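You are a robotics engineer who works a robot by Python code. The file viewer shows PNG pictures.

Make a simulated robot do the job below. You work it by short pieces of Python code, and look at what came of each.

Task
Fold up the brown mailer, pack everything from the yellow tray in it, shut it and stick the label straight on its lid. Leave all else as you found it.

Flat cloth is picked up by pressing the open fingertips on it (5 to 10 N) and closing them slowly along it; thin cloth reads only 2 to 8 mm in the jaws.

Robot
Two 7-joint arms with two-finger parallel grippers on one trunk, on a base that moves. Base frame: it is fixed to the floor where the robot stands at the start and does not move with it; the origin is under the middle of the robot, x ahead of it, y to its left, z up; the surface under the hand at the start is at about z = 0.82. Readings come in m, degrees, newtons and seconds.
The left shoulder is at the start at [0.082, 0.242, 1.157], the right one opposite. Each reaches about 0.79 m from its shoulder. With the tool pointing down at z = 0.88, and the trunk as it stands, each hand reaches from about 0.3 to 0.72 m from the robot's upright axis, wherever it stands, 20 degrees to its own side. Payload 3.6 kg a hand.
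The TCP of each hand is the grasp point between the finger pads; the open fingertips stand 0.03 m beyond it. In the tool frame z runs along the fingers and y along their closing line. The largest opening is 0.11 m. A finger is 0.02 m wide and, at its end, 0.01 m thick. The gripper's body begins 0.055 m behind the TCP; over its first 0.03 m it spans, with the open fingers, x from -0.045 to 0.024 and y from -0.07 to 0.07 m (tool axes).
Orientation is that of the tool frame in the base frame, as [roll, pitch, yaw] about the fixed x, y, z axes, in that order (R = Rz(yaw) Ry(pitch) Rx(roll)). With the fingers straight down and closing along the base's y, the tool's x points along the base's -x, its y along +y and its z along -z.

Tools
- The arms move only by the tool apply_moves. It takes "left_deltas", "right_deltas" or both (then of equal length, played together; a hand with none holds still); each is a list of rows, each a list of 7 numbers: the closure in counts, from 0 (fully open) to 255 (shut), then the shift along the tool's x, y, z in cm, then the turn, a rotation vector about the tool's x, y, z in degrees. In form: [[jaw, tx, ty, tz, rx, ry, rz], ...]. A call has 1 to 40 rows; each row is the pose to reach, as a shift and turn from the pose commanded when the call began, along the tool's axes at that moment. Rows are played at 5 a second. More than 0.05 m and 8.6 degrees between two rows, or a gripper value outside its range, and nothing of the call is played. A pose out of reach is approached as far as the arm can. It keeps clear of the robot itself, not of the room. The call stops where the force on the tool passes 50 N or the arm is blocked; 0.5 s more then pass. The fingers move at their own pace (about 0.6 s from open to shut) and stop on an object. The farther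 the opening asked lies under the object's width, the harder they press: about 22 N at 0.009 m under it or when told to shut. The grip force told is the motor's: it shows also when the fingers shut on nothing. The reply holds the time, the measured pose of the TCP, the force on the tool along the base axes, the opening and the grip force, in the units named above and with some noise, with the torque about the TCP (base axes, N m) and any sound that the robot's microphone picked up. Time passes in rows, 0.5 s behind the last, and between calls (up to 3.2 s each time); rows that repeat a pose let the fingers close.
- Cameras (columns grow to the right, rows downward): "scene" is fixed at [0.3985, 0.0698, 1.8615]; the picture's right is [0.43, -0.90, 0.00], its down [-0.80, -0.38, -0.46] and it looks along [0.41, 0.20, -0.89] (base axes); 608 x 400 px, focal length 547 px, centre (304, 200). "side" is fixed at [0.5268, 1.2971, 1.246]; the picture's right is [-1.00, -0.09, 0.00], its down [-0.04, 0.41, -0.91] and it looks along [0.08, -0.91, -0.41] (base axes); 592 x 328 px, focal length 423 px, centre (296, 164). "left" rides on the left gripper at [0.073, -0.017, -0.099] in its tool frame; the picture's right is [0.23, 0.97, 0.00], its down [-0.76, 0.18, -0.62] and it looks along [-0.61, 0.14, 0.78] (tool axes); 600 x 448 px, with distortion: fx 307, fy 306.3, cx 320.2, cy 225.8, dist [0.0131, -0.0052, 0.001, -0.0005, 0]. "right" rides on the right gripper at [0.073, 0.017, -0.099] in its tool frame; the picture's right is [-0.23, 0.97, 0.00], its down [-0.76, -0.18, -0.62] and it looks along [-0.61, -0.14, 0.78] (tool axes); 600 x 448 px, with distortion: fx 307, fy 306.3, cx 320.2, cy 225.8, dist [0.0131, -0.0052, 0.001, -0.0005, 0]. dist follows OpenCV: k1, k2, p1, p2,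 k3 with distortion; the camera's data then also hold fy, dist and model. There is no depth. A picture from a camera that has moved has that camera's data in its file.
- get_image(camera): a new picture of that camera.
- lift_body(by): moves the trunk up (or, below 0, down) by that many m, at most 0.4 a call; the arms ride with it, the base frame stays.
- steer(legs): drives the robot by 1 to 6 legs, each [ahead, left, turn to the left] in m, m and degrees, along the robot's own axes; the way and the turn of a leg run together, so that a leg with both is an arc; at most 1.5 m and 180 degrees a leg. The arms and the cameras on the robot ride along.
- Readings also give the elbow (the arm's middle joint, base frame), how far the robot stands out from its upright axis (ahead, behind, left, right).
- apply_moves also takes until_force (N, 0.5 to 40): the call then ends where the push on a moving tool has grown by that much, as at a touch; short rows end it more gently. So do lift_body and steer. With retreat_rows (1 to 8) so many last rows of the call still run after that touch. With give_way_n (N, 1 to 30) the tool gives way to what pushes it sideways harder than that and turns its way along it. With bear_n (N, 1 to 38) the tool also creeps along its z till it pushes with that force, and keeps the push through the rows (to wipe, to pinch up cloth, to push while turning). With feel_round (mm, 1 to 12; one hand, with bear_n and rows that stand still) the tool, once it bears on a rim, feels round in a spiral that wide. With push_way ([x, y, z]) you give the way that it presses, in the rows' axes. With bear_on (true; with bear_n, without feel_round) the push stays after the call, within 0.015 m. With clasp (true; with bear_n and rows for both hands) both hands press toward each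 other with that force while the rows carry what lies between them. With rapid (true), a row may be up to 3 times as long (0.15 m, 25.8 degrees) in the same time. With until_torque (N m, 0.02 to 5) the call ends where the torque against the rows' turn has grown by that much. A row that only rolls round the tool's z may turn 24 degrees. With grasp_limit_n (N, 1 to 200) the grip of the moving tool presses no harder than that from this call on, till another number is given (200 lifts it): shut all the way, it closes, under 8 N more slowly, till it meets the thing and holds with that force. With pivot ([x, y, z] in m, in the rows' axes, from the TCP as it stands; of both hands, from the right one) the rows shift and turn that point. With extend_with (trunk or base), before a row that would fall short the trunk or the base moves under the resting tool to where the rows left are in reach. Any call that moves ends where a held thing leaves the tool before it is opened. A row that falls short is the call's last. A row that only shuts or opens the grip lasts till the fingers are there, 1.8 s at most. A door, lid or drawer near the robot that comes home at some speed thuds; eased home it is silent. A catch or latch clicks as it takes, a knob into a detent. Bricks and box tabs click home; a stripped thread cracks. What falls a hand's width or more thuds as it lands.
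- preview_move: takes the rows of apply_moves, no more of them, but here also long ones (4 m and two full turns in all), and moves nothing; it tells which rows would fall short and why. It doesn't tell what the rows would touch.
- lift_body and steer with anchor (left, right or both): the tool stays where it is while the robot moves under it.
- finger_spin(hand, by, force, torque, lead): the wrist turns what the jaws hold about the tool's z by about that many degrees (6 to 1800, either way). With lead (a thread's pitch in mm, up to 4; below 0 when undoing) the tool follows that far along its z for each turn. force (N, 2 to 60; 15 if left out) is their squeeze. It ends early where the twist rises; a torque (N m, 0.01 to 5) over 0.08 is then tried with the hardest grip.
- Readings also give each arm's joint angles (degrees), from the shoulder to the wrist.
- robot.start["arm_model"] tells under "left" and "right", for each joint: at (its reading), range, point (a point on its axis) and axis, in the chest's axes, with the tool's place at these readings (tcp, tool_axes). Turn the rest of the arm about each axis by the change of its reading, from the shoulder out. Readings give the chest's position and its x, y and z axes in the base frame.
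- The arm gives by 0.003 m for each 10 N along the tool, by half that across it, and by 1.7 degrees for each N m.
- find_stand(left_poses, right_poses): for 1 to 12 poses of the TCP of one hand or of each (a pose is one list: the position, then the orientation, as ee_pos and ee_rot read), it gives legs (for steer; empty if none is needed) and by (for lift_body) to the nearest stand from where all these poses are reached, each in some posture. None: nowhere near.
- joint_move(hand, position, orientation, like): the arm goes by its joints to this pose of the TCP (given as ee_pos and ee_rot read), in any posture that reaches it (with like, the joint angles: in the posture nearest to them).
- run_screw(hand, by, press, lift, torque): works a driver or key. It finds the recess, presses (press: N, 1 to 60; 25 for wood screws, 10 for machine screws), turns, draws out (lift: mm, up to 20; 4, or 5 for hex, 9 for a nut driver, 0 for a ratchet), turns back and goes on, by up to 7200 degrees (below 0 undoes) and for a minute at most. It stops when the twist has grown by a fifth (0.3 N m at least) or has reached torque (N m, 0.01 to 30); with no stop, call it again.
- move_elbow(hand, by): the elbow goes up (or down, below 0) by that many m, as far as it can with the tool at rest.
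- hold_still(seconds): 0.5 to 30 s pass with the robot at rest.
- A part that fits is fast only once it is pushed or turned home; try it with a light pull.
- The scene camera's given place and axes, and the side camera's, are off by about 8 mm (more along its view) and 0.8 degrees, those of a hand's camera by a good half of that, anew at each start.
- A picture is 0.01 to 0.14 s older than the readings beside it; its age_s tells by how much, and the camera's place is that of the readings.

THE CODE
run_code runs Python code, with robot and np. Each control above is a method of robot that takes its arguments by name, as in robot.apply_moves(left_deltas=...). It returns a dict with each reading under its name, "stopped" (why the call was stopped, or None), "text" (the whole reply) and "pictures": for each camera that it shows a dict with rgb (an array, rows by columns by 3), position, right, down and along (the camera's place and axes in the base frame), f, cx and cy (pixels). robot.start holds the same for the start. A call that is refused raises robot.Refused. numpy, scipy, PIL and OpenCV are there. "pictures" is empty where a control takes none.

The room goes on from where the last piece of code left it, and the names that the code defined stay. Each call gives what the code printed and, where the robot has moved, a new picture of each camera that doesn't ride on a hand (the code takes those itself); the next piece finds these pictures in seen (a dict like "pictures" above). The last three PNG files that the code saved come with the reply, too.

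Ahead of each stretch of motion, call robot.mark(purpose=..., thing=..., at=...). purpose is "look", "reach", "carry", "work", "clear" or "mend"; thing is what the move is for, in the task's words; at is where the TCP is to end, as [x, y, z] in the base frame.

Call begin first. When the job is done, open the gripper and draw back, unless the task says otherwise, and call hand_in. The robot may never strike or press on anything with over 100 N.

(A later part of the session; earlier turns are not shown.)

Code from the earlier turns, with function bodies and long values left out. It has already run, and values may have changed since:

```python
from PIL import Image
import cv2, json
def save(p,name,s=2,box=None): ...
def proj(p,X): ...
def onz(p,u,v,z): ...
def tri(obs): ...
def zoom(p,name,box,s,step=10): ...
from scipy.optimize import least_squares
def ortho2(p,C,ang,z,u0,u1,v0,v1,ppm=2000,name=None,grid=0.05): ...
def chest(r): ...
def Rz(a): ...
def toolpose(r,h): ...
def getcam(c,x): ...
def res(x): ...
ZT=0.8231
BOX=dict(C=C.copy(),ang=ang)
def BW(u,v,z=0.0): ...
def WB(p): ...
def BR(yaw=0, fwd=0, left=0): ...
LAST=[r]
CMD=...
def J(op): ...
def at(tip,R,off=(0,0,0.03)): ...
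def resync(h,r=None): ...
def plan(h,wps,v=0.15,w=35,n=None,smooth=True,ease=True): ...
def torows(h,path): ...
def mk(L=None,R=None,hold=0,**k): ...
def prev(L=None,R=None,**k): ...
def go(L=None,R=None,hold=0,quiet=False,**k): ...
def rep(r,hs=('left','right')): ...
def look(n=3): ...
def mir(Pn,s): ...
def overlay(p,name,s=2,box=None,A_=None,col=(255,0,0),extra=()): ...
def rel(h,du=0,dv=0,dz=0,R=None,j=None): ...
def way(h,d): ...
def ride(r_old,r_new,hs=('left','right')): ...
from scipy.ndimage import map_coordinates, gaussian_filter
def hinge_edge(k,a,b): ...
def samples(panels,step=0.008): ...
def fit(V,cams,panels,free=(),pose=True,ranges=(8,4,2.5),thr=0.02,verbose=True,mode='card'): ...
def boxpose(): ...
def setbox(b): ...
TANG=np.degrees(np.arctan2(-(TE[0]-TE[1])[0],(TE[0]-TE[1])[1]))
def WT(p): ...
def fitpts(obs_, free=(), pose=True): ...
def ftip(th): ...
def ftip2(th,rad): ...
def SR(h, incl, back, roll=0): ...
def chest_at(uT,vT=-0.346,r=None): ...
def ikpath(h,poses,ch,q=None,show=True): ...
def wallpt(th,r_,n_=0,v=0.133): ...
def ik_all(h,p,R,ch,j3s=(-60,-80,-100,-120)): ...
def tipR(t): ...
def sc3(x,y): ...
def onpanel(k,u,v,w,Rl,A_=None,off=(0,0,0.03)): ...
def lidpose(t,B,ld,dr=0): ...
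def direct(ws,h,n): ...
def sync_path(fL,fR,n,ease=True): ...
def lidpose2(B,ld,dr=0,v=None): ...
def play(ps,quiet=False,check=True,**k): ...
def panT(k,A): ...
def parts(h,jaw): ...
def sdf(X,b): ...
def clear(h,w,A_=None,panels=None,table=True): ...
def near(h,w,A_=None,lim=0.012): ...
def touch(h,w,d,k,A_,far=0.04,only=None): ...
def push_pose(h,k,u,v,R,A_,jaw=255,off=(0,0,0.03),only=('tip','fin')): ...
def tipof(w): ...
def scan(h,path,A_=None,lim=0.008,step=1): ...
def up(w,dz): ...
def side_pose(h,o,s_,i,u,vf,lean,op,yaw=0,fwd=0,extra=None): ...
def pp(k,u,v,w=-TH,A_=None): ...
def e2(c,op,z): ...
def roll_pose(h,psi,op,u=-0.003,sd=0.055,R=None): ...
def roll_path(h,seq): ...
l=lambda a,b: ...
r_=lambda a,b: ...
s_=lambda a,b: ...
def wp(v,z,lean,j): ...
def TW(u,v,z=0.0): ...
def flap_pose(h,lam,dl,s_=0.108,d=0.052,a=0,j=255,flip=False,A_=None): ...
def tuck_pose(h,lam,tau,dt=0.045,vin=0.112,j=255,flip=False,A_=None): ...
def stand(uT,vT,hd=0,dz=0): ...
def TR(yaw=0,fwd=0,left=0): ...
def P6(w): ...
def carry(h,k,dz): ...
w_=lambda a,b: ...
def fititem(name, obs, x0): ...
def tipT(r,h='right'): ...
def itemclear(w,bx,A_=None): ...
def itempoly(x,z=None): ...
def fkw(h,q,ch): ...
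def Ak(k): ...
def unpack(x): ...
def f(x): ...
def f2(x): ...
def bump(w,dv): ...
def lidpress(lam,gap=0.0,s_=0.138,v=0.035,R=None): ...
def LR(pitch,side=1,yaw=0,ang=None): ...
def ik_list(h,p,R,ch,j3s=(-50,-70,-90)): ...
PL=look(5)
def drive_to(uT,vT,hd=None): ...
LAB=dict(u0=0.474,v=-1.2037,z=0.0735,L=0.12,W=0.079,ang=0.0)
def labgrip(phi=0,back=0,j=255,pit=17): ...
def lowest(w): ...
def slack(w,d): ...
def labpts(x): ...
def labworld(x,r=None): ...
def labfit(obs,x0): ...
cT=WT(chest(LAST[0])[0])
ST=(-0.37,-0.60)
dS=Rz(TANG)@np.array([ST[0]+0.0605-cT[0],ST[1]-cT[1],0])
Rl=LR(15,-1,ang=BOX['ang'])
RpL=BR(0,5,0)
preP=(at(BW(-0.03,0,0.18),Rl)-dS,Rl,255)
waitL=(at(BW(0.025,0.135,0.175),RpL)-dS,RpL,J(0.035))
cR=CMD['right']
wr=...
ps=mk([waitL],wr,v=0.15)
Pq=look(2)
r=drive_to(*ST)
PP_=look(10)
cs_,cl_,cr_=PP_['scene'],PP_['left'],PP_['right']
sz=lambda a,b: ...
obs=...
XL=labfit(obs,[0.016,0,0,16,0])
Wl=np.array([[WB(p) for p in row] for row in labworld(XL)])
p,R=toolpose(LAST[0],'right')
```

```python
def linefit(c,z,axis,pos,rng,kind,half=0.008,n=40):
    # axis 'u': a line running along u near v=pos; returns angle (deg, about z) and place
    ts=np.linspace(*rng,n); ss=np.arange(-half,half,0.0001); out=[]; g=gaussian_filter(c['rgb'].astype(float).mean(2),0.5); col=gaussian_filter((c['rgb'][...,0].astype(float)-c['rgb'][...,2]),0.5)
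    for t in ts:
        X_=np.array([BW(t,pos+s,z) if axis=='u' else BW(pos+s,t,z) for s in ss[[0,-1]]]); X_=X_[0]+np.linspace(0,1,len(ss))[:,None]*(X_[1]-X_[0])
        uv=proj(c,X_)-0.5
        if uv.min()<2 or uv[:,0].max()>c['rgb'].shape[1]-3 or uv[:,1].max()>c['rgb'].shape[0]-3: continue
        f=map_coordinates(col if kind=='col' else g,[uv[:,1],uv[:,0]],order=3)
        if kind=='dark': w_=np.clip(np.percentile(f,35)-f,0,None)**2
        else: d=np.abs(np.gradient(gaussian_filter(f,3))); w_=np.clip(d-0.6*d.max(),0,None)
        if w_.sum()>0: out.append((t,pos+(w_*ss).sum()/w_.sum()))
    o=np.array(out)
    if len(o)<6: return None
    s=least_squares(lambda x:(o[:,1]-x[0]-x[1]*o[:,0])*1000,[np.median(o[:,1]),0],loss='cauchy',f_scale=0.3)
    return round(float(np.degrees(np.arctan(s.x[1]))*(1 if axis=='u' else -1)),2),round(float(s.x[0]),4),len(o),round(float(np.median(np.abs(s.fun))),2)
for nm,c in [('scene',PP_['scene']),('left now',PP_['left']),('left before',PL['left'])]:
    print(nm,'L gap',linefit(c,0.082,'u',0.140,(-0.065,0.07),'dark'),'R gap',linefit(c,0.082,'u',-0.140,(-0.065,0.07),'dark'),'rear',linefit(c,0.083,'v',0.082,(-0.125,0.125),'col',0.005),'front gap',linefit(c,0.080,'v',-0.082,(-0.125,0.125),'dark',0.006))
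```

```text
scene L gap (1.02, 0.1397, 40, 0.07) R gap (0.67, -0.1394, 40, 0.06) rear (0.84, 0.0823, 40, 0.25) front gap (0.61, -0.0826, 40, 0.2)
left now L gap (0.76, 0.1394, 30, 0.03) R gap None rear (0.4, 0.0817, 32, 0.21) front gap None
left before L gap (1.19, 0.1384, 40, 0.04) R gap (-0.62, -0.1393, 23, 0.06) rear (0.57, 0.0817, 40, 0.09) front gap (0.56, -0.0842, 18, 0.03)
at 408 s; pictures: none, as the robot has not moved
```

```python
old=BOX['ang']; BOX['ang']=old+0.72
# commanded minus measured offset of the right hand, so that the measured pose lands on the aim
p,R=toolpose(LAST[0],'right'); Rl=Rz(1.0)@CMD['right'][1]
def lay(th,dz=0):
    u=0.059-0.0767*np.cos(np.radians(th))-0.0222; z=0.0828+0.0767*np.sin(np.radians(th))+0.006+dz
    return (at(BW(u-0.001,0.0012,z),Rl),Rl,255)
wr=[lay(32.6,0.02),lay(32.6),lay(26),lay(19),lay(12),lay(5.3)]
print([list(tipof(w)) for w in wr])
pr=plan('right',wr,n=11)
hov=(at(BW(0.040,0,0.115),RpL),RpL,J(0.035)); RpL=BR(0,5,0); hov=(at(BW(0.040,0,0.115),RpL),RpL,J(0.035))
pl=[tuple(CMD['left'])]*3+plan('left',[(at(BW(0.038,0.04,0.15),RpL),RpL,J(0.035)),hov],n=8)
def handgap(wa,wb):
    Ba,Bb=parts('left',wa[2]),parts('right',wb[2]); m=9
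    for b in Ba.values():
        G_=np.array([[x,y,z] for x in np.linspace(*b[0],4) for y in np.linspace(*b[1],5) for z in np.linspace(*b[2],5)])@wa[1].T+wa[0]; G_=(G_-wb[0])@wb[1]
        m=min(m,min(sdf(G_,c).min() for c in Bb.values()))
    return round(1000*m)
print([handgap(a,b) for a,b in zip(pl,pr)],near('right',pr[-1],lim=0.01))
assert min(handgap(a,b) for a,b in zip(pl,pr))>15
robot.mark(purpose='carry',thing='label',at=list(pr[-1][0]))
r=play({'left':pl,'right':pr})
PP2=look(6); save(PP2['left'],'b.png',2); save(PP2['right'],'c.png',2)
ortho2(PP2['left'],BOX['C'],BOX['ang'],ZT+0.083,-0.06,0.10,-0.09,0.09,5000,'a.png',grid=0.02)
```

```text
[[np.float64(-0.029), np.float64(0.001), np.float64(0.15)], [np.float64(-0.029), np.float64(0.001), np.float64(0.13)], [np.float64(-0.033), np.float64(0.001), np.float64(0.122)], [np.float64(-0.037), np.float64(0.001), np.float64(0.114)], [np.float64(-0.039), np.float64(0.001), np.float64(0.105)], [np.float64(-0.041), np.float64(0.001), np.float64(0.096)]]
[86, 90, 94, 86, 80, 69, 65, 66, 68, 69, 66] tip+/lid:6 fin+/lid:9
t 410.3 stopped: None
  left tip(uvz) [0.0402 0.0005 0.1142] err mm [ 0.2  0.5 -0.8] deg 0.5 F [0.4 0.3 0.3] T [ 0.01 -0.02  0.01] op 0.035 g 0.1 q [ 109.    9. -109.   62.  130.  -91.   78.]
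  right tip(uvz) [-0.0391  0.0041  0.0987] err mm [1.5 2.9 2.7] deg 0.4 F [ 0.6 -1.4  0.3] T [0.03 0.01 0.  ] op 0.0002 g 22.4 q [  60.    3.  -88.  100.   15. -117.   34.]
  > left joints allow a turn about the tool's z of: [260.0, -110.0]
  > right joints allow a turn about the tool's z of: [160.0, -260.0]
at 410 s; pictures: scene, side, b.png, c.png, a.png
```

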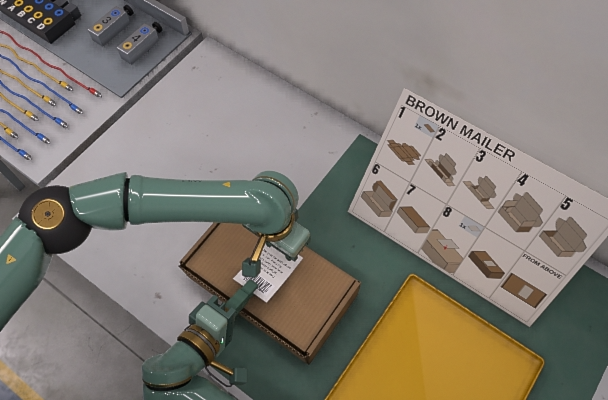

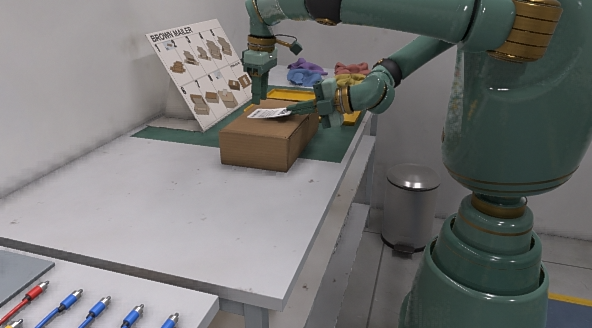

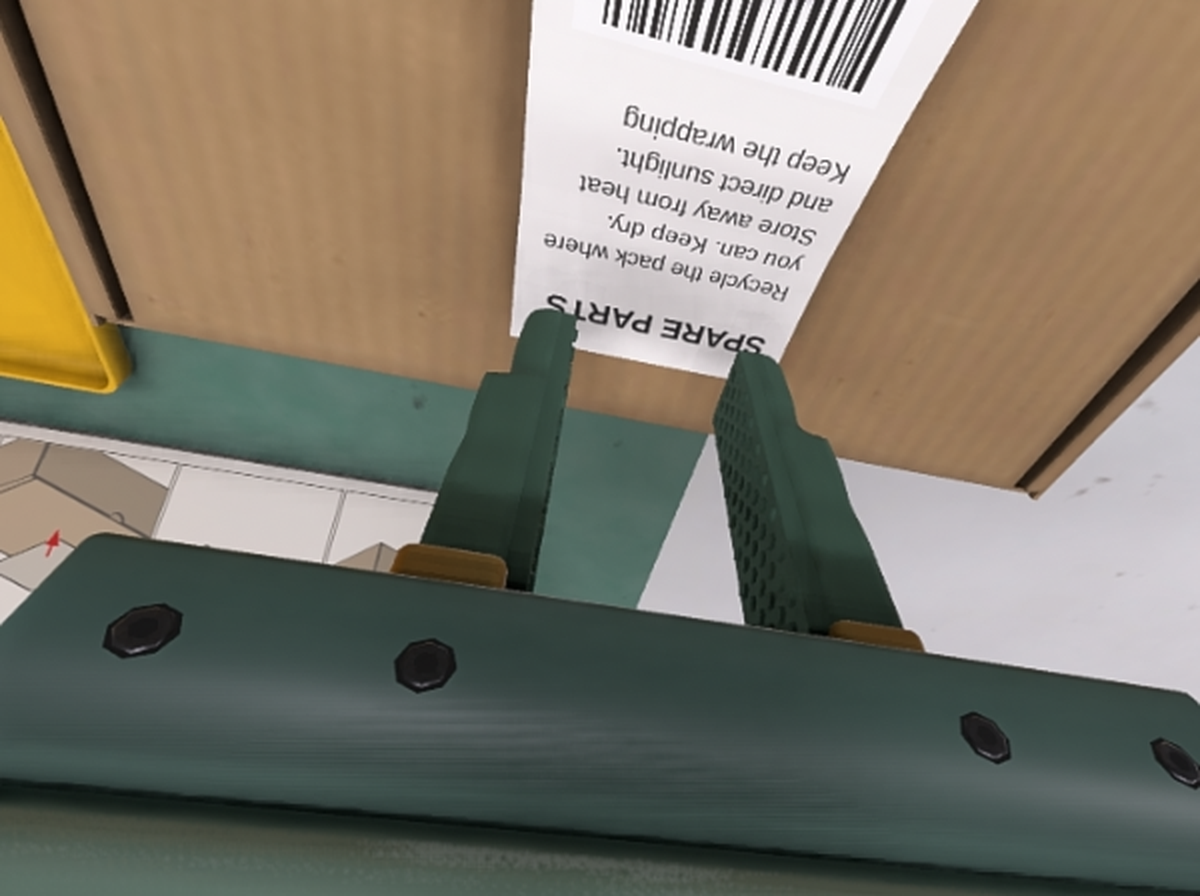

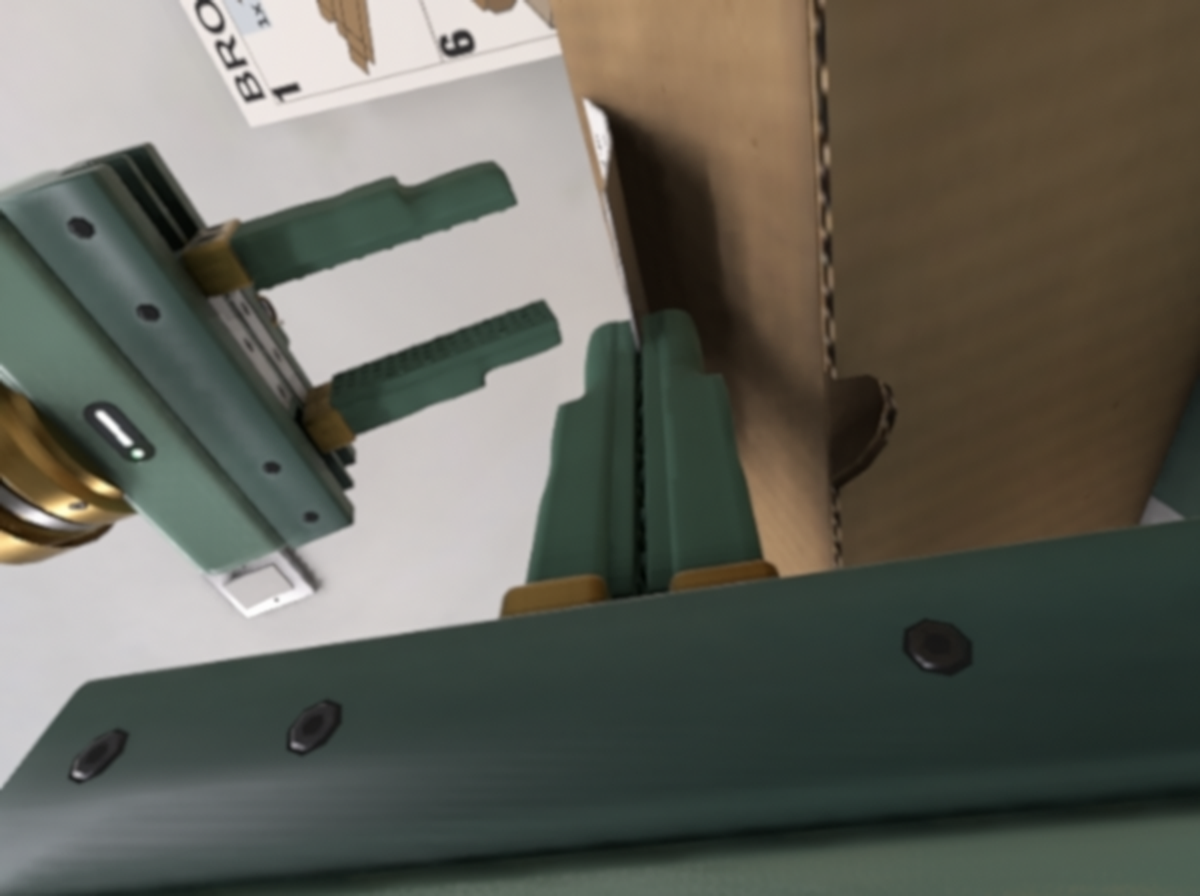

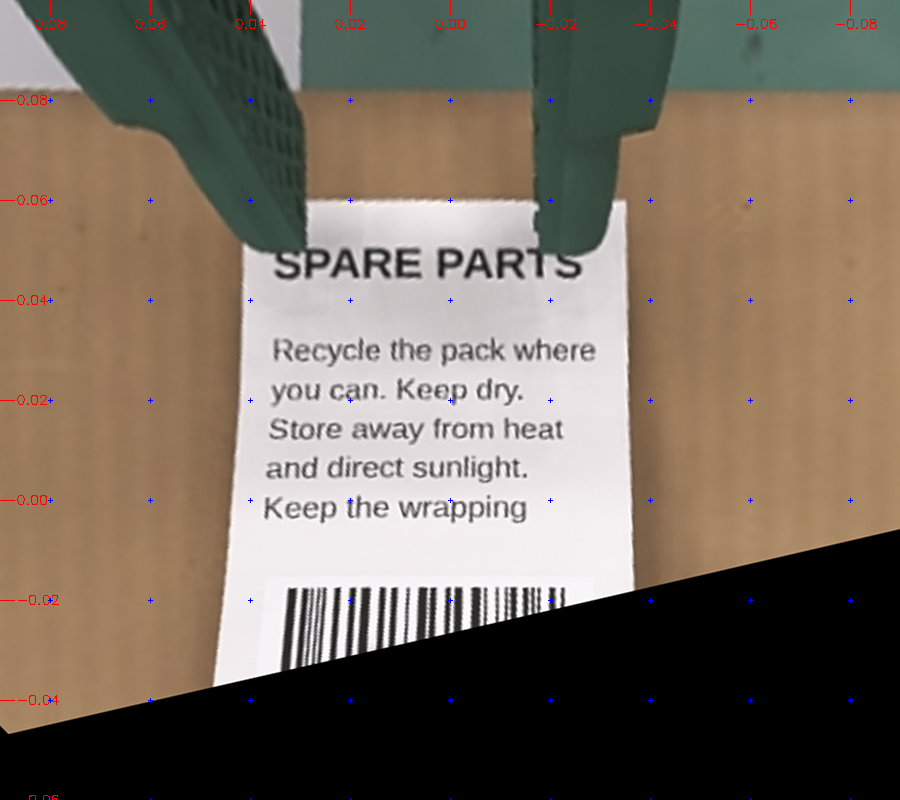

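```python
c=PP2['left']
print('label far edge',linefit(c,0.083,'v',0.060,(-0.014,0.026),'edge',0.004),'lid rear',linefit(c,0.083,'v',0.082,(-0.13,0.13),'col',0.005,60))
print('label R',linefit(c,0.083,'u',-0.0355,(0.03,0.048),'edge',0.003),'label L',linefit(c,0.083,'u',0.0415,(0.03,0.048),'edge',0.003))
print('gaps',linefit(c,0.082,'u',0.140,(0.0,0.07),'dark'),linefit(c,0.082,'u',-0.140,(0.0,0.07),'dark'))
print([np.round(WB(onz(c,a/2,b/2,ZT+z)),4) for a,b,z in [(511,335,.083),(724,379,.083),(602,22,.0915),(858,92,.0915)]])
```

```text
label far edge (-0.03, 0.0599, 40, 0.05) lid rear (-0.11, 0.0818, 60, 0.06)
label R (0.81, -0.0361, 40, 0.03) label L (-1.13, 0.0423, 40, 0.03)
gaps (1.64, 0.1389, 31, 0.06) (-1.21, -0.1384, 24, 0.04)
[array([ 0.0596, -0.0349,  0.083 ]), array([0.0602, 0.0278, 0.083 ]), array([-0.019 , -0.0227,  0.0915]), array([-0.0191,  0.029 ,  0.0915])]
at 410 s; pictures: none, as the robot has not moved
```

```python
Rv=BR(0,2,0)
def dab(u,z): return (at(BW(u,0.003,z),Rv),Rv,J(0.035))
pl=[dab(0.040,z) for z in (0.106,0.096,0.089,0.085,0.082,0.0798,0.0798,0.0798)]
pl[0]=(at(BW(0.04,0.0015,0.106),BR(0,3.5,0)),BR(0,3.5,0),J(0.035))
robot.mark(purpose='work',thing='label',at=list(pl[-1][0]))
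r=play({'left':pl})
PP3=look(3); save(PP3['left'],'b.png',2); save(PP3['right'],'c.png',2)
```

```text
t 411.9 stopped: None
  left tip(uvz) [0.041  0.0035 0.0822] err mm [1.  0.5 2.4] deg 0.1 F [-2.1  0.3  5.9] T [0.08 0.1  0.04] op 0.0352 g 0.0 q [ 104.    7. -109.   56.  130.  -91.   75.]
  right tip(uvz) [-0.0388  0.004   0.0989] err mm [1.7 2.8 2.9] deg 0.3 F [0.5 1.4 0. ] T [-0.03  0.   -0.06] op 0.0002 g 22.1 q [  61.    3.  -88.  100.   16. -117.   34.]
  > left_mean force: [-1.16, 0.66, 6.16]
  > right_mean force: [1.33, 0.47, -0.23]
  > left joints allow a turn about the tool's z of: [260.0, -110.0]
at 412 s; pictures: scene, side, b.png, c.png
```

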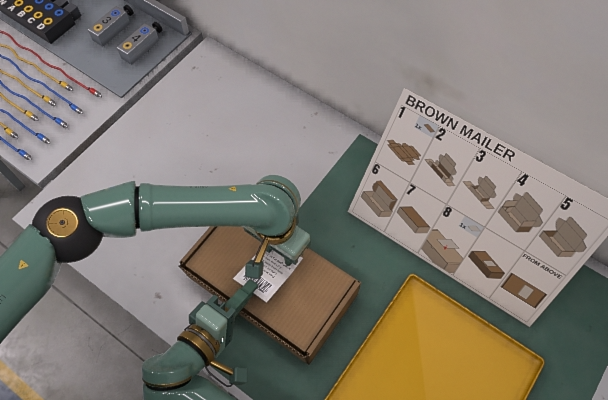

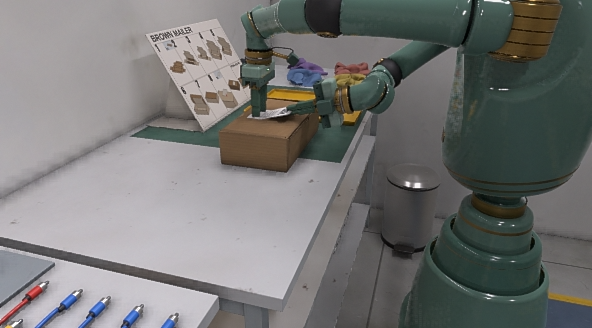

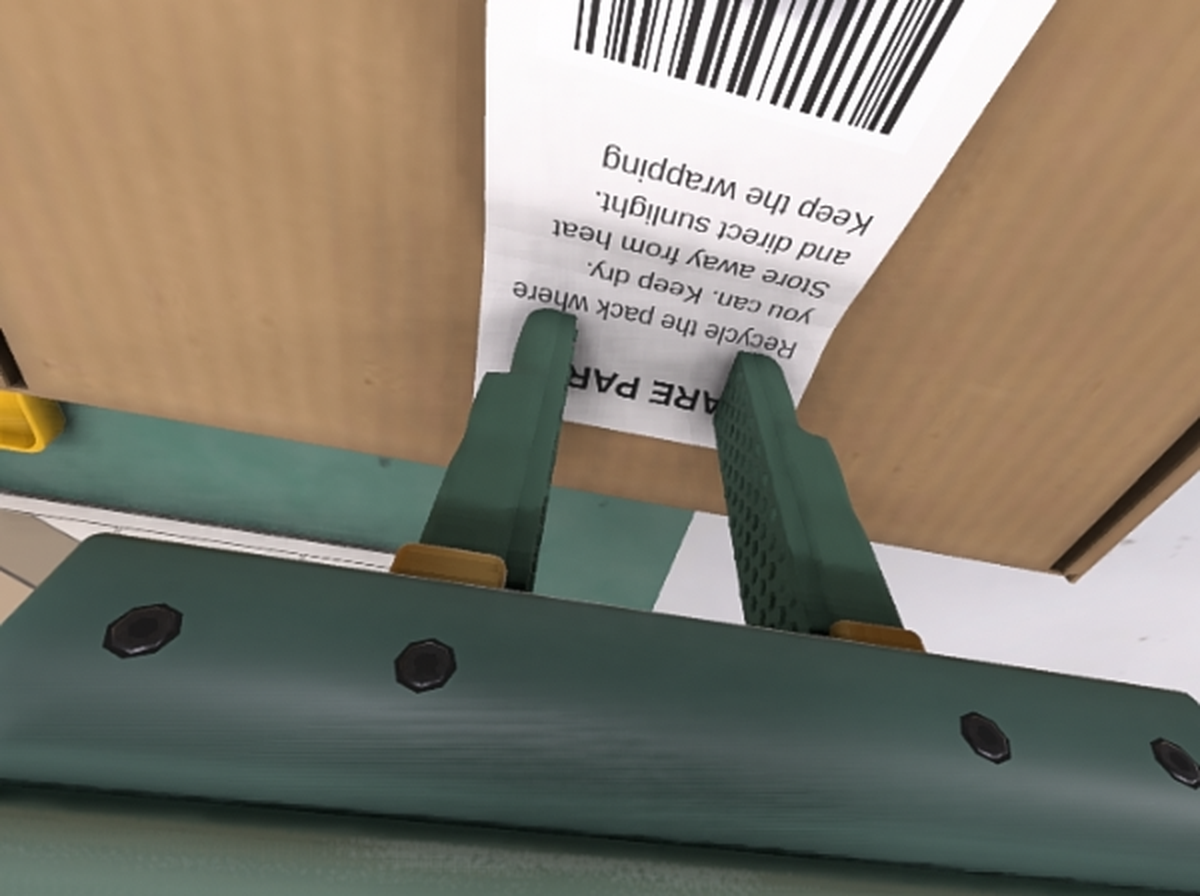

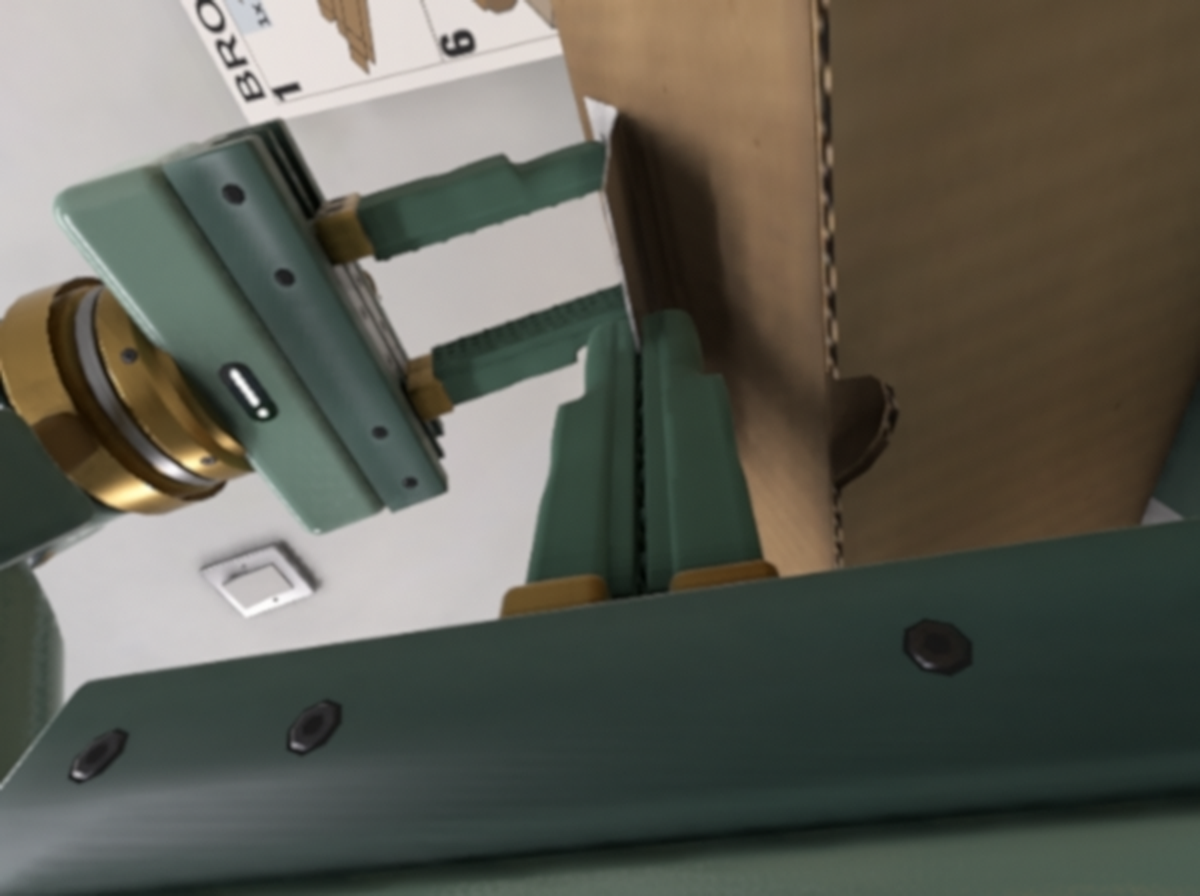

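```python
p0,R0,_=CMD['right']; j=J(0.006)
pr=[(p0,R0,j)]+[(p0-R0@[0,0,d],R0,j) for d in (0.003,0.012)]
keep=list(CMD['right']); CMD['right']=list(pr[-1])
R2=LR(18,-1,yaw=8,ang=BOX['ang'])
pr+=plan('right',[(p0-R0@[0,0,0.04],R0,j),(at(BW(-0.10,-0.05,0.125),LR(16,-1,yaw=3,ang=BOX['ang'])),LR(16,-1,yaw=3,ang=BOX['ang']),J(0.02)),(at(BW(-0.115,-0.15,0.15),R2),R2,J(0.04))],v=0.13); CMD['right']=keep
pl=[dab(0.040,0.0782)]*len(pr)
scan('right',pr,lim=0.005); print([handgap(a,b) for a,b in zip(pl,pr)],handgap(dab(-0.04,0.08),pr[-1]))
robot.mark(purpose='clear',thing='label',at=list(pr[-1][0]))
r=play({'left':pl,'right':pr})
PP3=look(3); save(PP3['left'],'b.png',2); save(PP3['right'],'c.png',2)
```

```text
row 0 [-0.041  0.001  0.096] tip+/lid:3
  row 1 [-0.043  0.001  0.097] tip+/lid:4
[50, 52, 59, 75, 76, 70, 63, 64, 74, 88, 103, 117] 92
t 415.5 stopped: None
  left tip(uvz) [0.0411 0.0034 0.0821] err mm [1.  0.5 3.9] deg 0.2 F [-2.   0.6 10.5] T [0.11 0.1  0.02] op 0.0348 g 0.0 q [ 104.    7. -108.   56.  130.  -91.   75.]
  right tip(uvz) [-0.1128 -0.1474  0.1504] err mm [2.2 2.5 0.3] deg 0.4 F [0.2 0.9 0.1] T [0.03 0.02 0.01] op 0.0398 g 0.0 q [  59.   36.  -84.  143.   22. -119.   28.]
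  > left joints allow a turn about the tool's z of: [260.0, -110.0]
  > right joints allow a turn about the tool's z of: [210.0, -280.0]
at 416 s; pictures: scene, side, b.png, c.png
```

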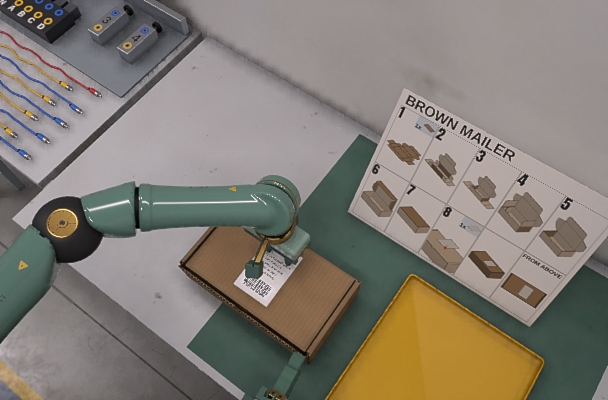

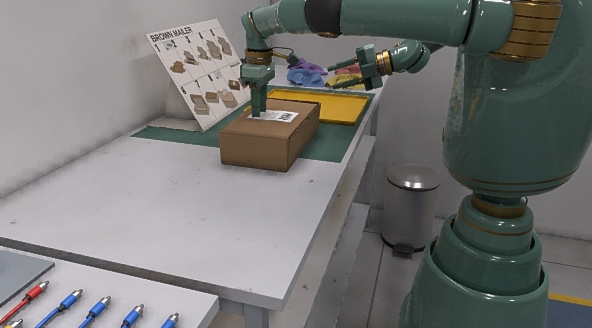

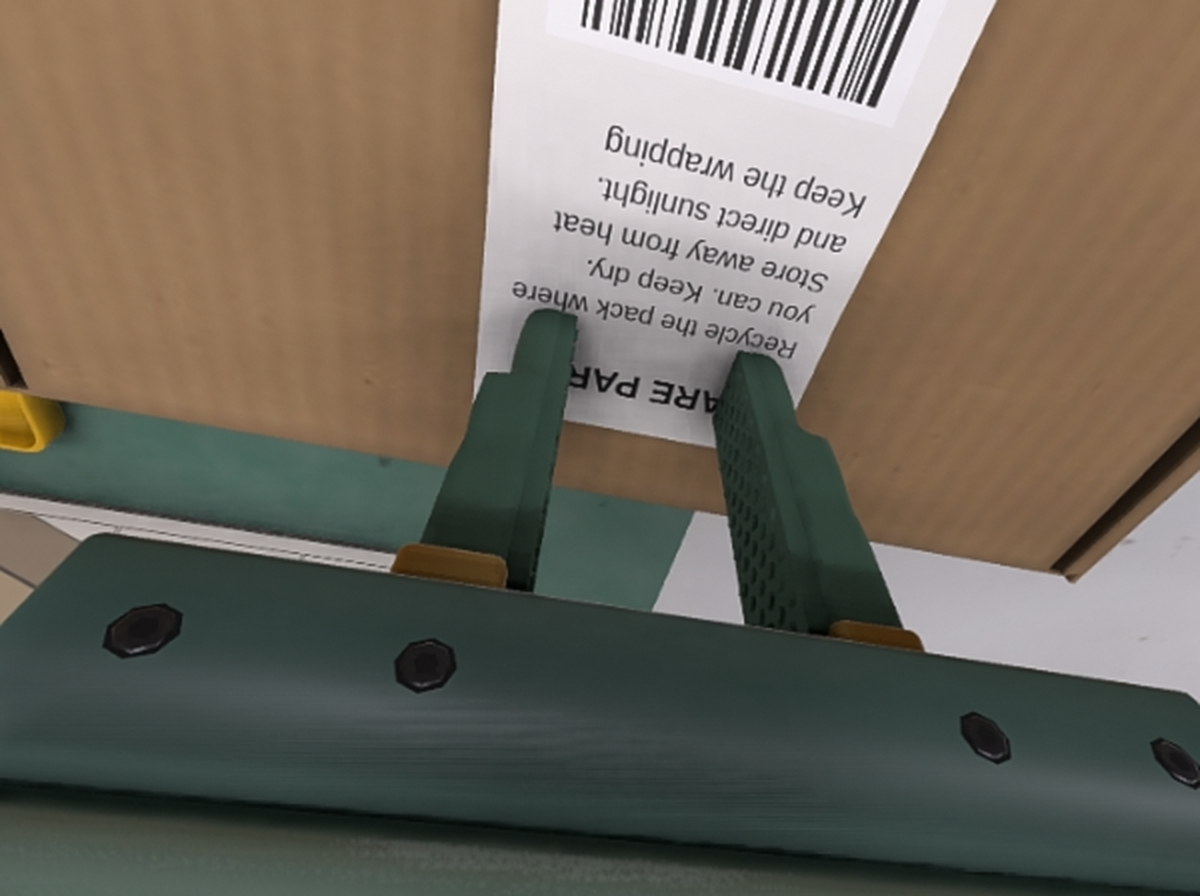

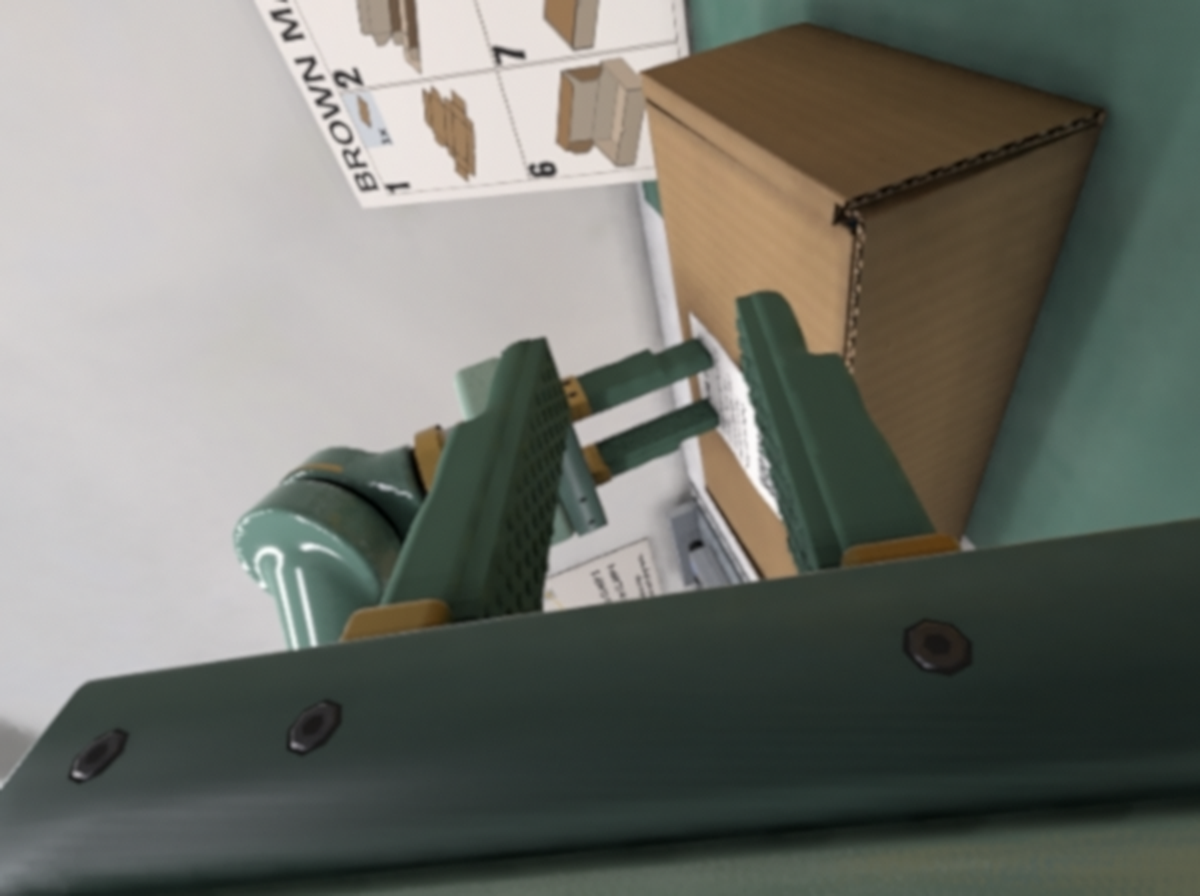

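```python
robot.mark(purpose='work', thing='label', at=list(map(float,dab(0.002,0.0773)[0])))
up=plan('left',[dab(0.036,0.089),dab(0.008,0.089),dab(0.002,0.083)],v=0.08)
rows=up+[dab(0.002,0.080),dab(0.002,0.0773)]+[dab(0.002,0.0773)]*3
print([tipof(w) for w in rows])
r=play({'left':rows})
```

```text
[array([0.036, 0.003, 0.089]), array([0.025, 0.003, 0.089]), array([0.01 , 0.003, 0.089]), array([0.002, 0.003, 0.083]), array([0.002, 0.003, 0.08 ]), array([0.002, 0.003, 0.077]), array([0.002, 0.003, 0.077]), array([0.002, 0.003, 0.077]), array([0.002, 0.003, 0.077])]
t 417.4 stopped: None
  left tip(uvz) [0.0028 0.004  0.0811] err mm [0.8 1.1 3.8] deg 0.3 F [-2.3  1.1  9.7] T [0.04 0.08 0.  ] op 0.035 g 0.0 q [ 108.   12. -111.   71.  128.  -87.   82.]
  right tip(uvz) [-0.1127 -0.1472  0.1501] err mm [2.3 2.7 0. ] deg 0.4 F [-0.1 -0.3  0.5] T [ 0.01 -0.01  0.01] op 0.0398 g 0.0 q [  59.   36.  -84.  143.   22. -118.   28.]
  > left_mean force: [-0.8, 0.82, 9.99]
  > right_mean force: [0.12, -0.3, 0.0]
  > left joints allow a turn about the tool's z of: [270.0, -110.0]
at 417 s; pictures: scene, side
```

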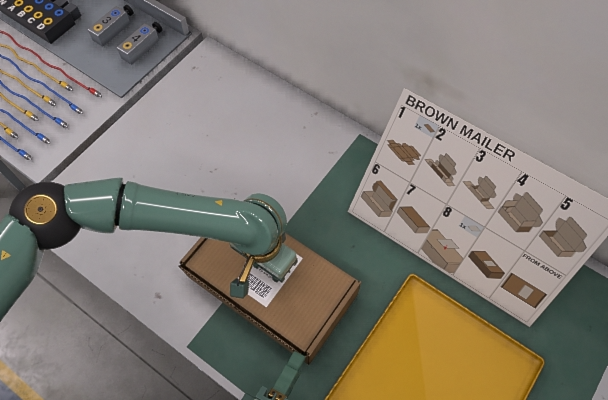

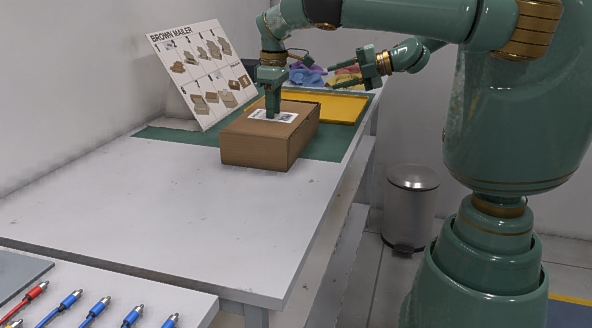

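```python
robot.mark(purpose='work', thing='label', at=list(map(float,dab(-0.038,0.0764)[0])))
up=plan('left',[dab(-0.002,0.088),dab(-0.032,0.088),dab(-0.038,0.082)],v=0.08)
rows=up+[dab(-0.038,0.079),dab(-0.038,0.0764)]+[dab(-0.038,0.0764)]*3
print([tipof(w) for w in rows], handgap(rows[-1],CMD['right']))
r=play({'left':rows})
```

```text
[array([-0.002,  0.003,  0.088]), array([-0.014,  0.003,  0.088]), array([-0.03 ,  0.003,  0.088]), array([-0.038,  0.003,  0.082]), array([-0.038,  0.003,  0.079]), array([-0.038,  0.003,  0.076]), array([-0.038,  0.003,  0.076]), array([-0.038,  0.003,  0.076]), array([-0.038,  0.003,  0.076])] 93
t 419.3 stopped: None
  left tip(uvz) [-0.0368  0.0033  0.0809] err mm [1.2 0.4 4.5] deg 0.3 F [0.1 0.8 8.3] T [0.1  0.08 0.04] op 0.0349 g 0.4 q [ 110.   16. -112.   84.  125.  -84.   90.]
  right tip(uvz) [-0.1126 -0.1472  0.1499] err mm [ 2.4  2.7 -0.2] deg 0.4 F [ 0.5 -0.9  0. ] T [ 0.04  0.01 -0.05] op 0.0398 g 0.1 q [  59.   36.  -84.  143.   22. -118.   28.]
  > left_mean force: [0.14, 0.84, 8.03]
  > right_mean force: [0.34, -0.06, 0.33]
  > left joints allow a turn about the tool's z of: [280.0, -100.0]
at 419 s; pictures: scene, side
```

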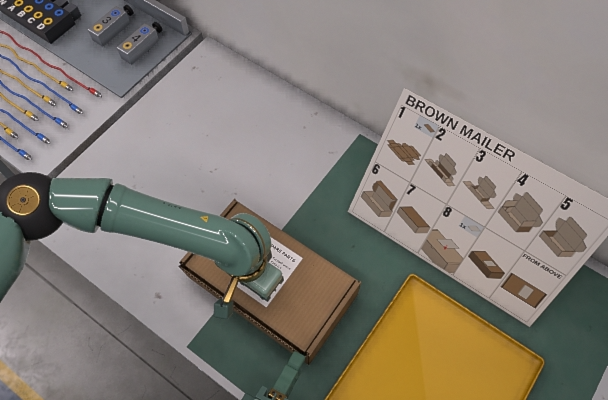

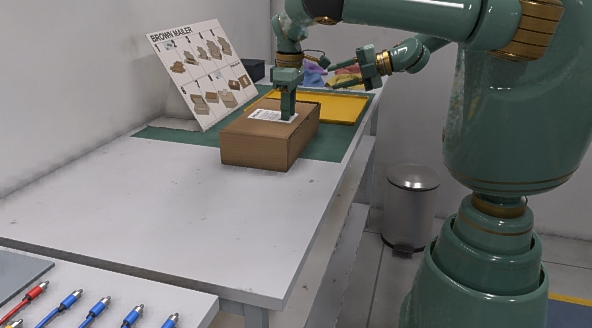

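```python
Lw=[dab(-0.038,0.10),(at(BW(-0.05,0.16,0.20),Rv),Rv,0)]
Rr=CMD['right'][1]
Rw=[(at(BW(-0.115,-0.215,0.205),Rr),Rr,0)]
ps=mk(Lw,Rw,0,v=0.15)
print([tipof(w) for w in ps['left']])
print([tipof(w) for w in ps['right']])
print([handgap(a,b) for a,b in zip(ps['left'],ps['right'])])
rows={h+'_deltas':torows(h,x) for h,x in ps.items()}
t=robot.preview_move(**rows)['text']; print(t)
if 'every row is in reach' in t:
    robot.mark(purpose='clear', thing='brown mailer', at=list(map(float,Lw[-1][0])))
    r=play(ps)
    V=look()
    a=ortho2(V['scene'],BOX['C'],BOX['ang'],0.82+0.0812,-0.13,0.13,-0.2,0.2,2500,'/tmp/fin_scene.png')
    Image.fromarray(V['left']['rgb']).save('/tmp/fin_left.png')
    Image.fromarray(V['right']['rgb']).save('/tmp/fin_right.png')
```

```text
[array([-0.038,  0.003,  0.096]), array([-0.038,  0.004,  0.113]), array([-0.039,  0.012,  0.131]), array([-0.04 ,  0.025,  0.149]), array([-0.041,  0.046,  0.166]), array([-0.043,  0.072,  0.18 ]), array([-0.046,  0.101,  0.19 ]), array([-0.048,  0.132,  0.197]), array([-0.05,  0.16,  0.2 ])]
[array([-0.115, -0.156,  0.155]), array([-0.115, -0.163,  0.161]), array([-0.115, -0.17 ,  0.167]), array([-0.115, -0.178,  0.174]), array([-0.115, -0.187,  0.181]), array([-0.115, -0.195,  0.188]), array([-0.115, -0.202,  0.194]), array([-0.115, -0.209,  0.2  ]), array([-0.115, -0.215,  0.205])]
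[98, 105, 118, 139, 167, 200, 232, 263, 293]
right hand would fall short: row 2, 3, 4, 5, 6, 7, 8, 9 (row 2: joint 4 at its end (1 is at the shoulder); short by 0.01 m and 0.0 degrees; the last pose is in reach with the trunk moved by 0.1 m; with extend_with the robot looks for a place from which the rows are in reach)
at 419 s; pictures: scene, side
```

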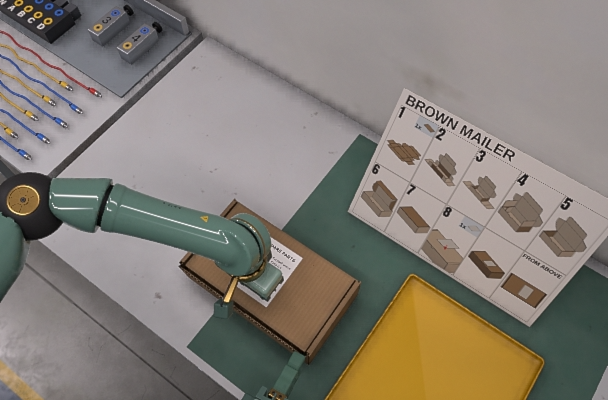

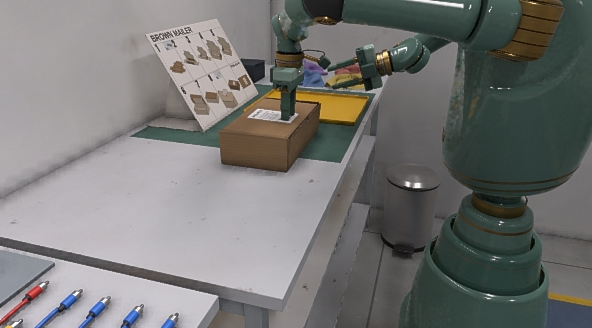

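```python
ok=None
for (u,v,z,dp) in [(-0.07,-0.22,0.20,0),(-0.05,-0.22,0.21,0),(-0.04,-0.23,0.21,0),(-0.02,-0.24,0.21,0)]:
    Rw=[(at(BW(u,v,z),Rr),Rr,0)]
    ps=mk(Lw,Rw,0,v=0.15)
    rows={h+'_deltas':torows(h,x) for h,x in ps.items()}
    t=robot.preview_move(**rows)['text']; print((u,v,z),t[:160])
    if 'every row is in reach' in t:
        ok=ps; break
if ok:
    # lowest finger point along the way
    for w in ok['right']:
        op=0.11*(1-w[2]/255)
        pts=[w[0]+w[1]@np.array([0,s*(op/2+0.01),0.03]) for s in (-1,1)]+[w[0]+w[1]@np.array([0,s*0.07,-0.055]) for s in (-1,1)]
        print([np.round(WB(p),3) for p in pts[1::2]])
    print([handgap(a,b) for a,b in zip(ok['left'],ok['right'])])
```

```text
(-0.07, -0.22, 0.2) right hand would fall short: row 3, 4, 5, 6, 7, 8, 9 (row 3: joint 4 at its end (1 is at the shoulder); short by 0.009 m and 0.0 degrees; the last pose is in re
(-0.05, -0.22, 0.21) every row is in reach
[array([-0.119, -0.158,  0.124]), array([-0.211, -0.17 ,  0.115])]
[array([-0.114, -0.165,  0.127]), array([-0.204, -0.178,  0.121])]
[array([-0.107, -0.174,  0.13 ]), array([-0.196, -0.186,  0.128])]
[array([-0.1  , -0.182,  0.133]), array([-0.188, -0.195,  0.136])]
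[array([-0.094, -0.192,  0.137]), array([-0.18 , -0.204,  0.144])]
[array([-0.087, -0.201,  0.14 ]), array([-0.172, -0.212,  0.151])]
[array([-0.08 , -0.209,  0.143]), array([-0.164, -0.221,  0.158])]
[array([-0.075, -0.216,  0.146]), array([-0.157, -0.228,  0.164])]
[array([-0.07 , -0.223,  0.148]), array([-0.151, -0.234,  0.17 ])]
[96, 102, 115, 137, 166, 196, 226, 255, 282]
at 419 s; pictures: scene, side
```

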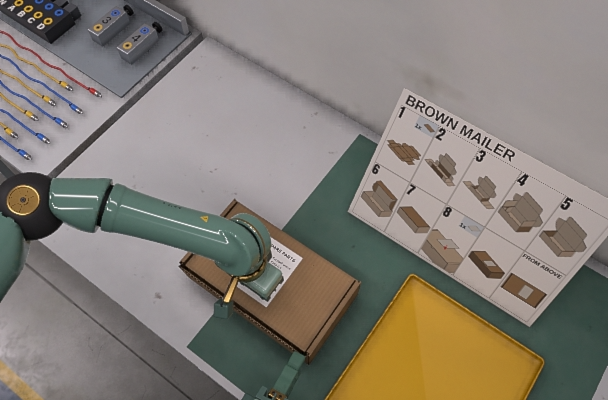

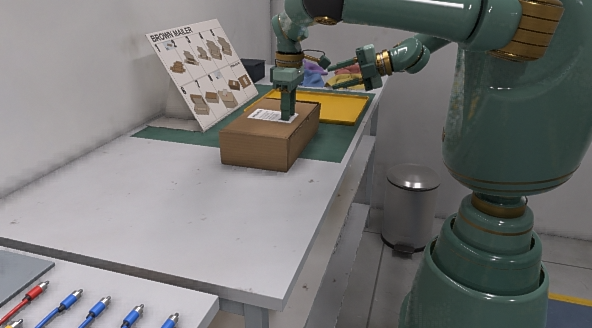

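```python
robot.mark(purpose='clear', thing='brown mailer', at=list(map(float,Lw[-1][0])))
r=play(ok)
V=look()
a=ortho2(V['scene'],BOX['C'],BOX['ang'],0.82+0.0812,-0.13,0.13,-0.2,0.2,2500,'/tmp/fin_scene.png')
Image.fromarray(V['left']['rgb']).save('/tmp/fin_left.png')
Image.fromarray(V['right']['rgb']).save('/tmp/fin_right.png')
```

```text
t 421.7 stopped: None
  left tip(uvz) [-0.0501  0.1619  0.1986] err mm [-0.2  2.  -1.4] deg 0.3 F [0.4 0.5 0.8] T [ 0.    0.03 -0.02] op 0.1097 g 0.1 q [ 126.   41. -113.   97.  138.  -99.   81.]
  right tip(uvz) [-0.0462 -0.2176  0.2098] err mm [ 3.8  2.3 -0.3] deg 0.2 F [ 0.2  0.4 -0.2] T [-0.03  0.03 -0.01] op 0.1098 g 0.1 q [ 74.  52. -77. 141.  33. -96.  18.]
  > left joints allow a turn about the tool's z of: [290.0, -110.0]
  > right joints allow a turn about the tool's z of: [230.0, -240.0]
at 422 s; pictures: scene, side, fin_scene.png, fin_left.png, fin_right.png
```

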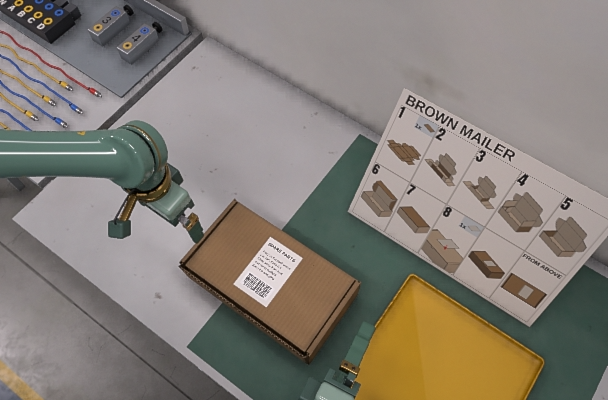

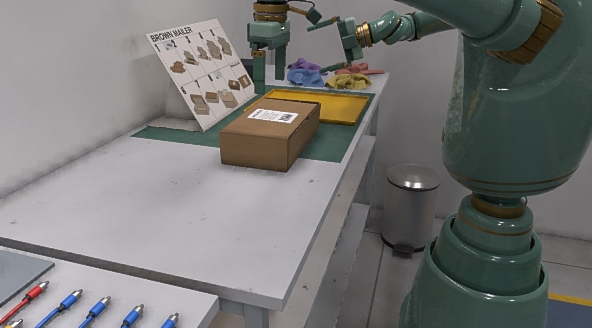

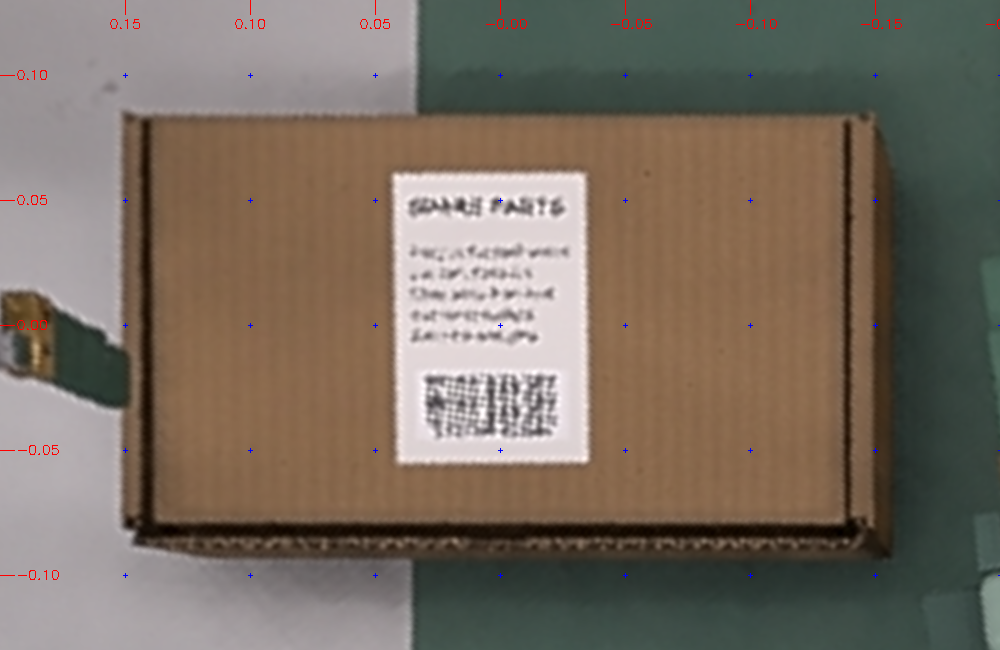

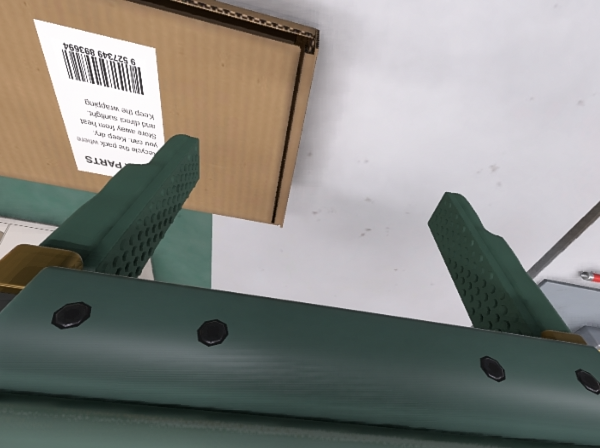

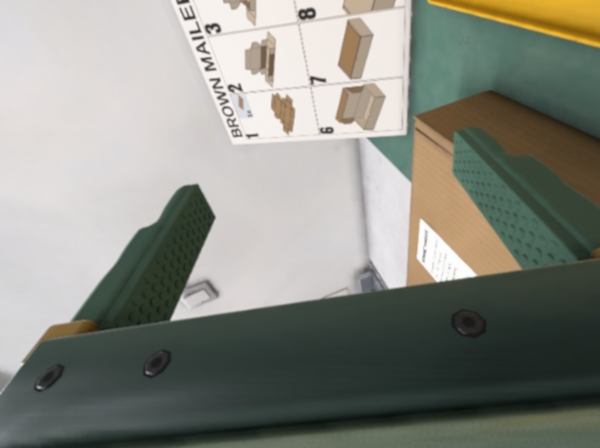

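```python
V=look(5)
im=ortho2(V['scene'],BOX['C'],BOX['ang'],0.82+0.0812,-0.10,0.10,-0.17,0.17,2500,None,grid=0)
g=im.astype(float)
m=((g[...,2]>165)&(g[...,0]>170)).astype(np.uint8)
m[:70]=0; m[:,:250]=0; m[:,600:]=0
m=cv2.morphologyEx(m,cv2.MORPH_CLOSE,np.ones((31,31),np.uint8))
c=max(cv2.findContours(m,cv2.RETR_EXTERNAL,cv2.CHAIN_APPROX_NONE)[0],key=cv2.contourArea)
(cx,cy),(w,h),an=cv2.minAreaRect(c); print('label centre u,v',0.10-cy/2500,0.17-cx/2500,'size',w/2500,h/2500,'angle',an)
s=V['side']['rgb'][80:185,205:335]
Image.fromarray(cv2.resize(s,None,fx=7,fy=7,interpolation=cv2.INTER_CUBIC)).save('/tmp/a.png')
st=robot.start['pictures']
Image.fromarray(np.vstack([np.hstack([st['scene']['rgb'],V['scene']['rgb']]),np.pad(np.hstack([st['side']['rgb'],V['side']['rgb']]),((0,0),(0,32),(0,0)))])).save('/tmp/b.png')
s=V['left']['rgb'][0:240,0:340]
Image.fromarray(cv2.resize(s,None,fx=3,fy=3,interpolation=cv2.INTER_CUBIC)).save('/tmp/c.png')
```

```text
label centre u,v 0.0029929443359375113 0.003764892578125012 size 0.11606092529296876 0.0767989990234375 angle 89.2838363647461
at 422 s; pictures: a.png, b.png, c.png
```

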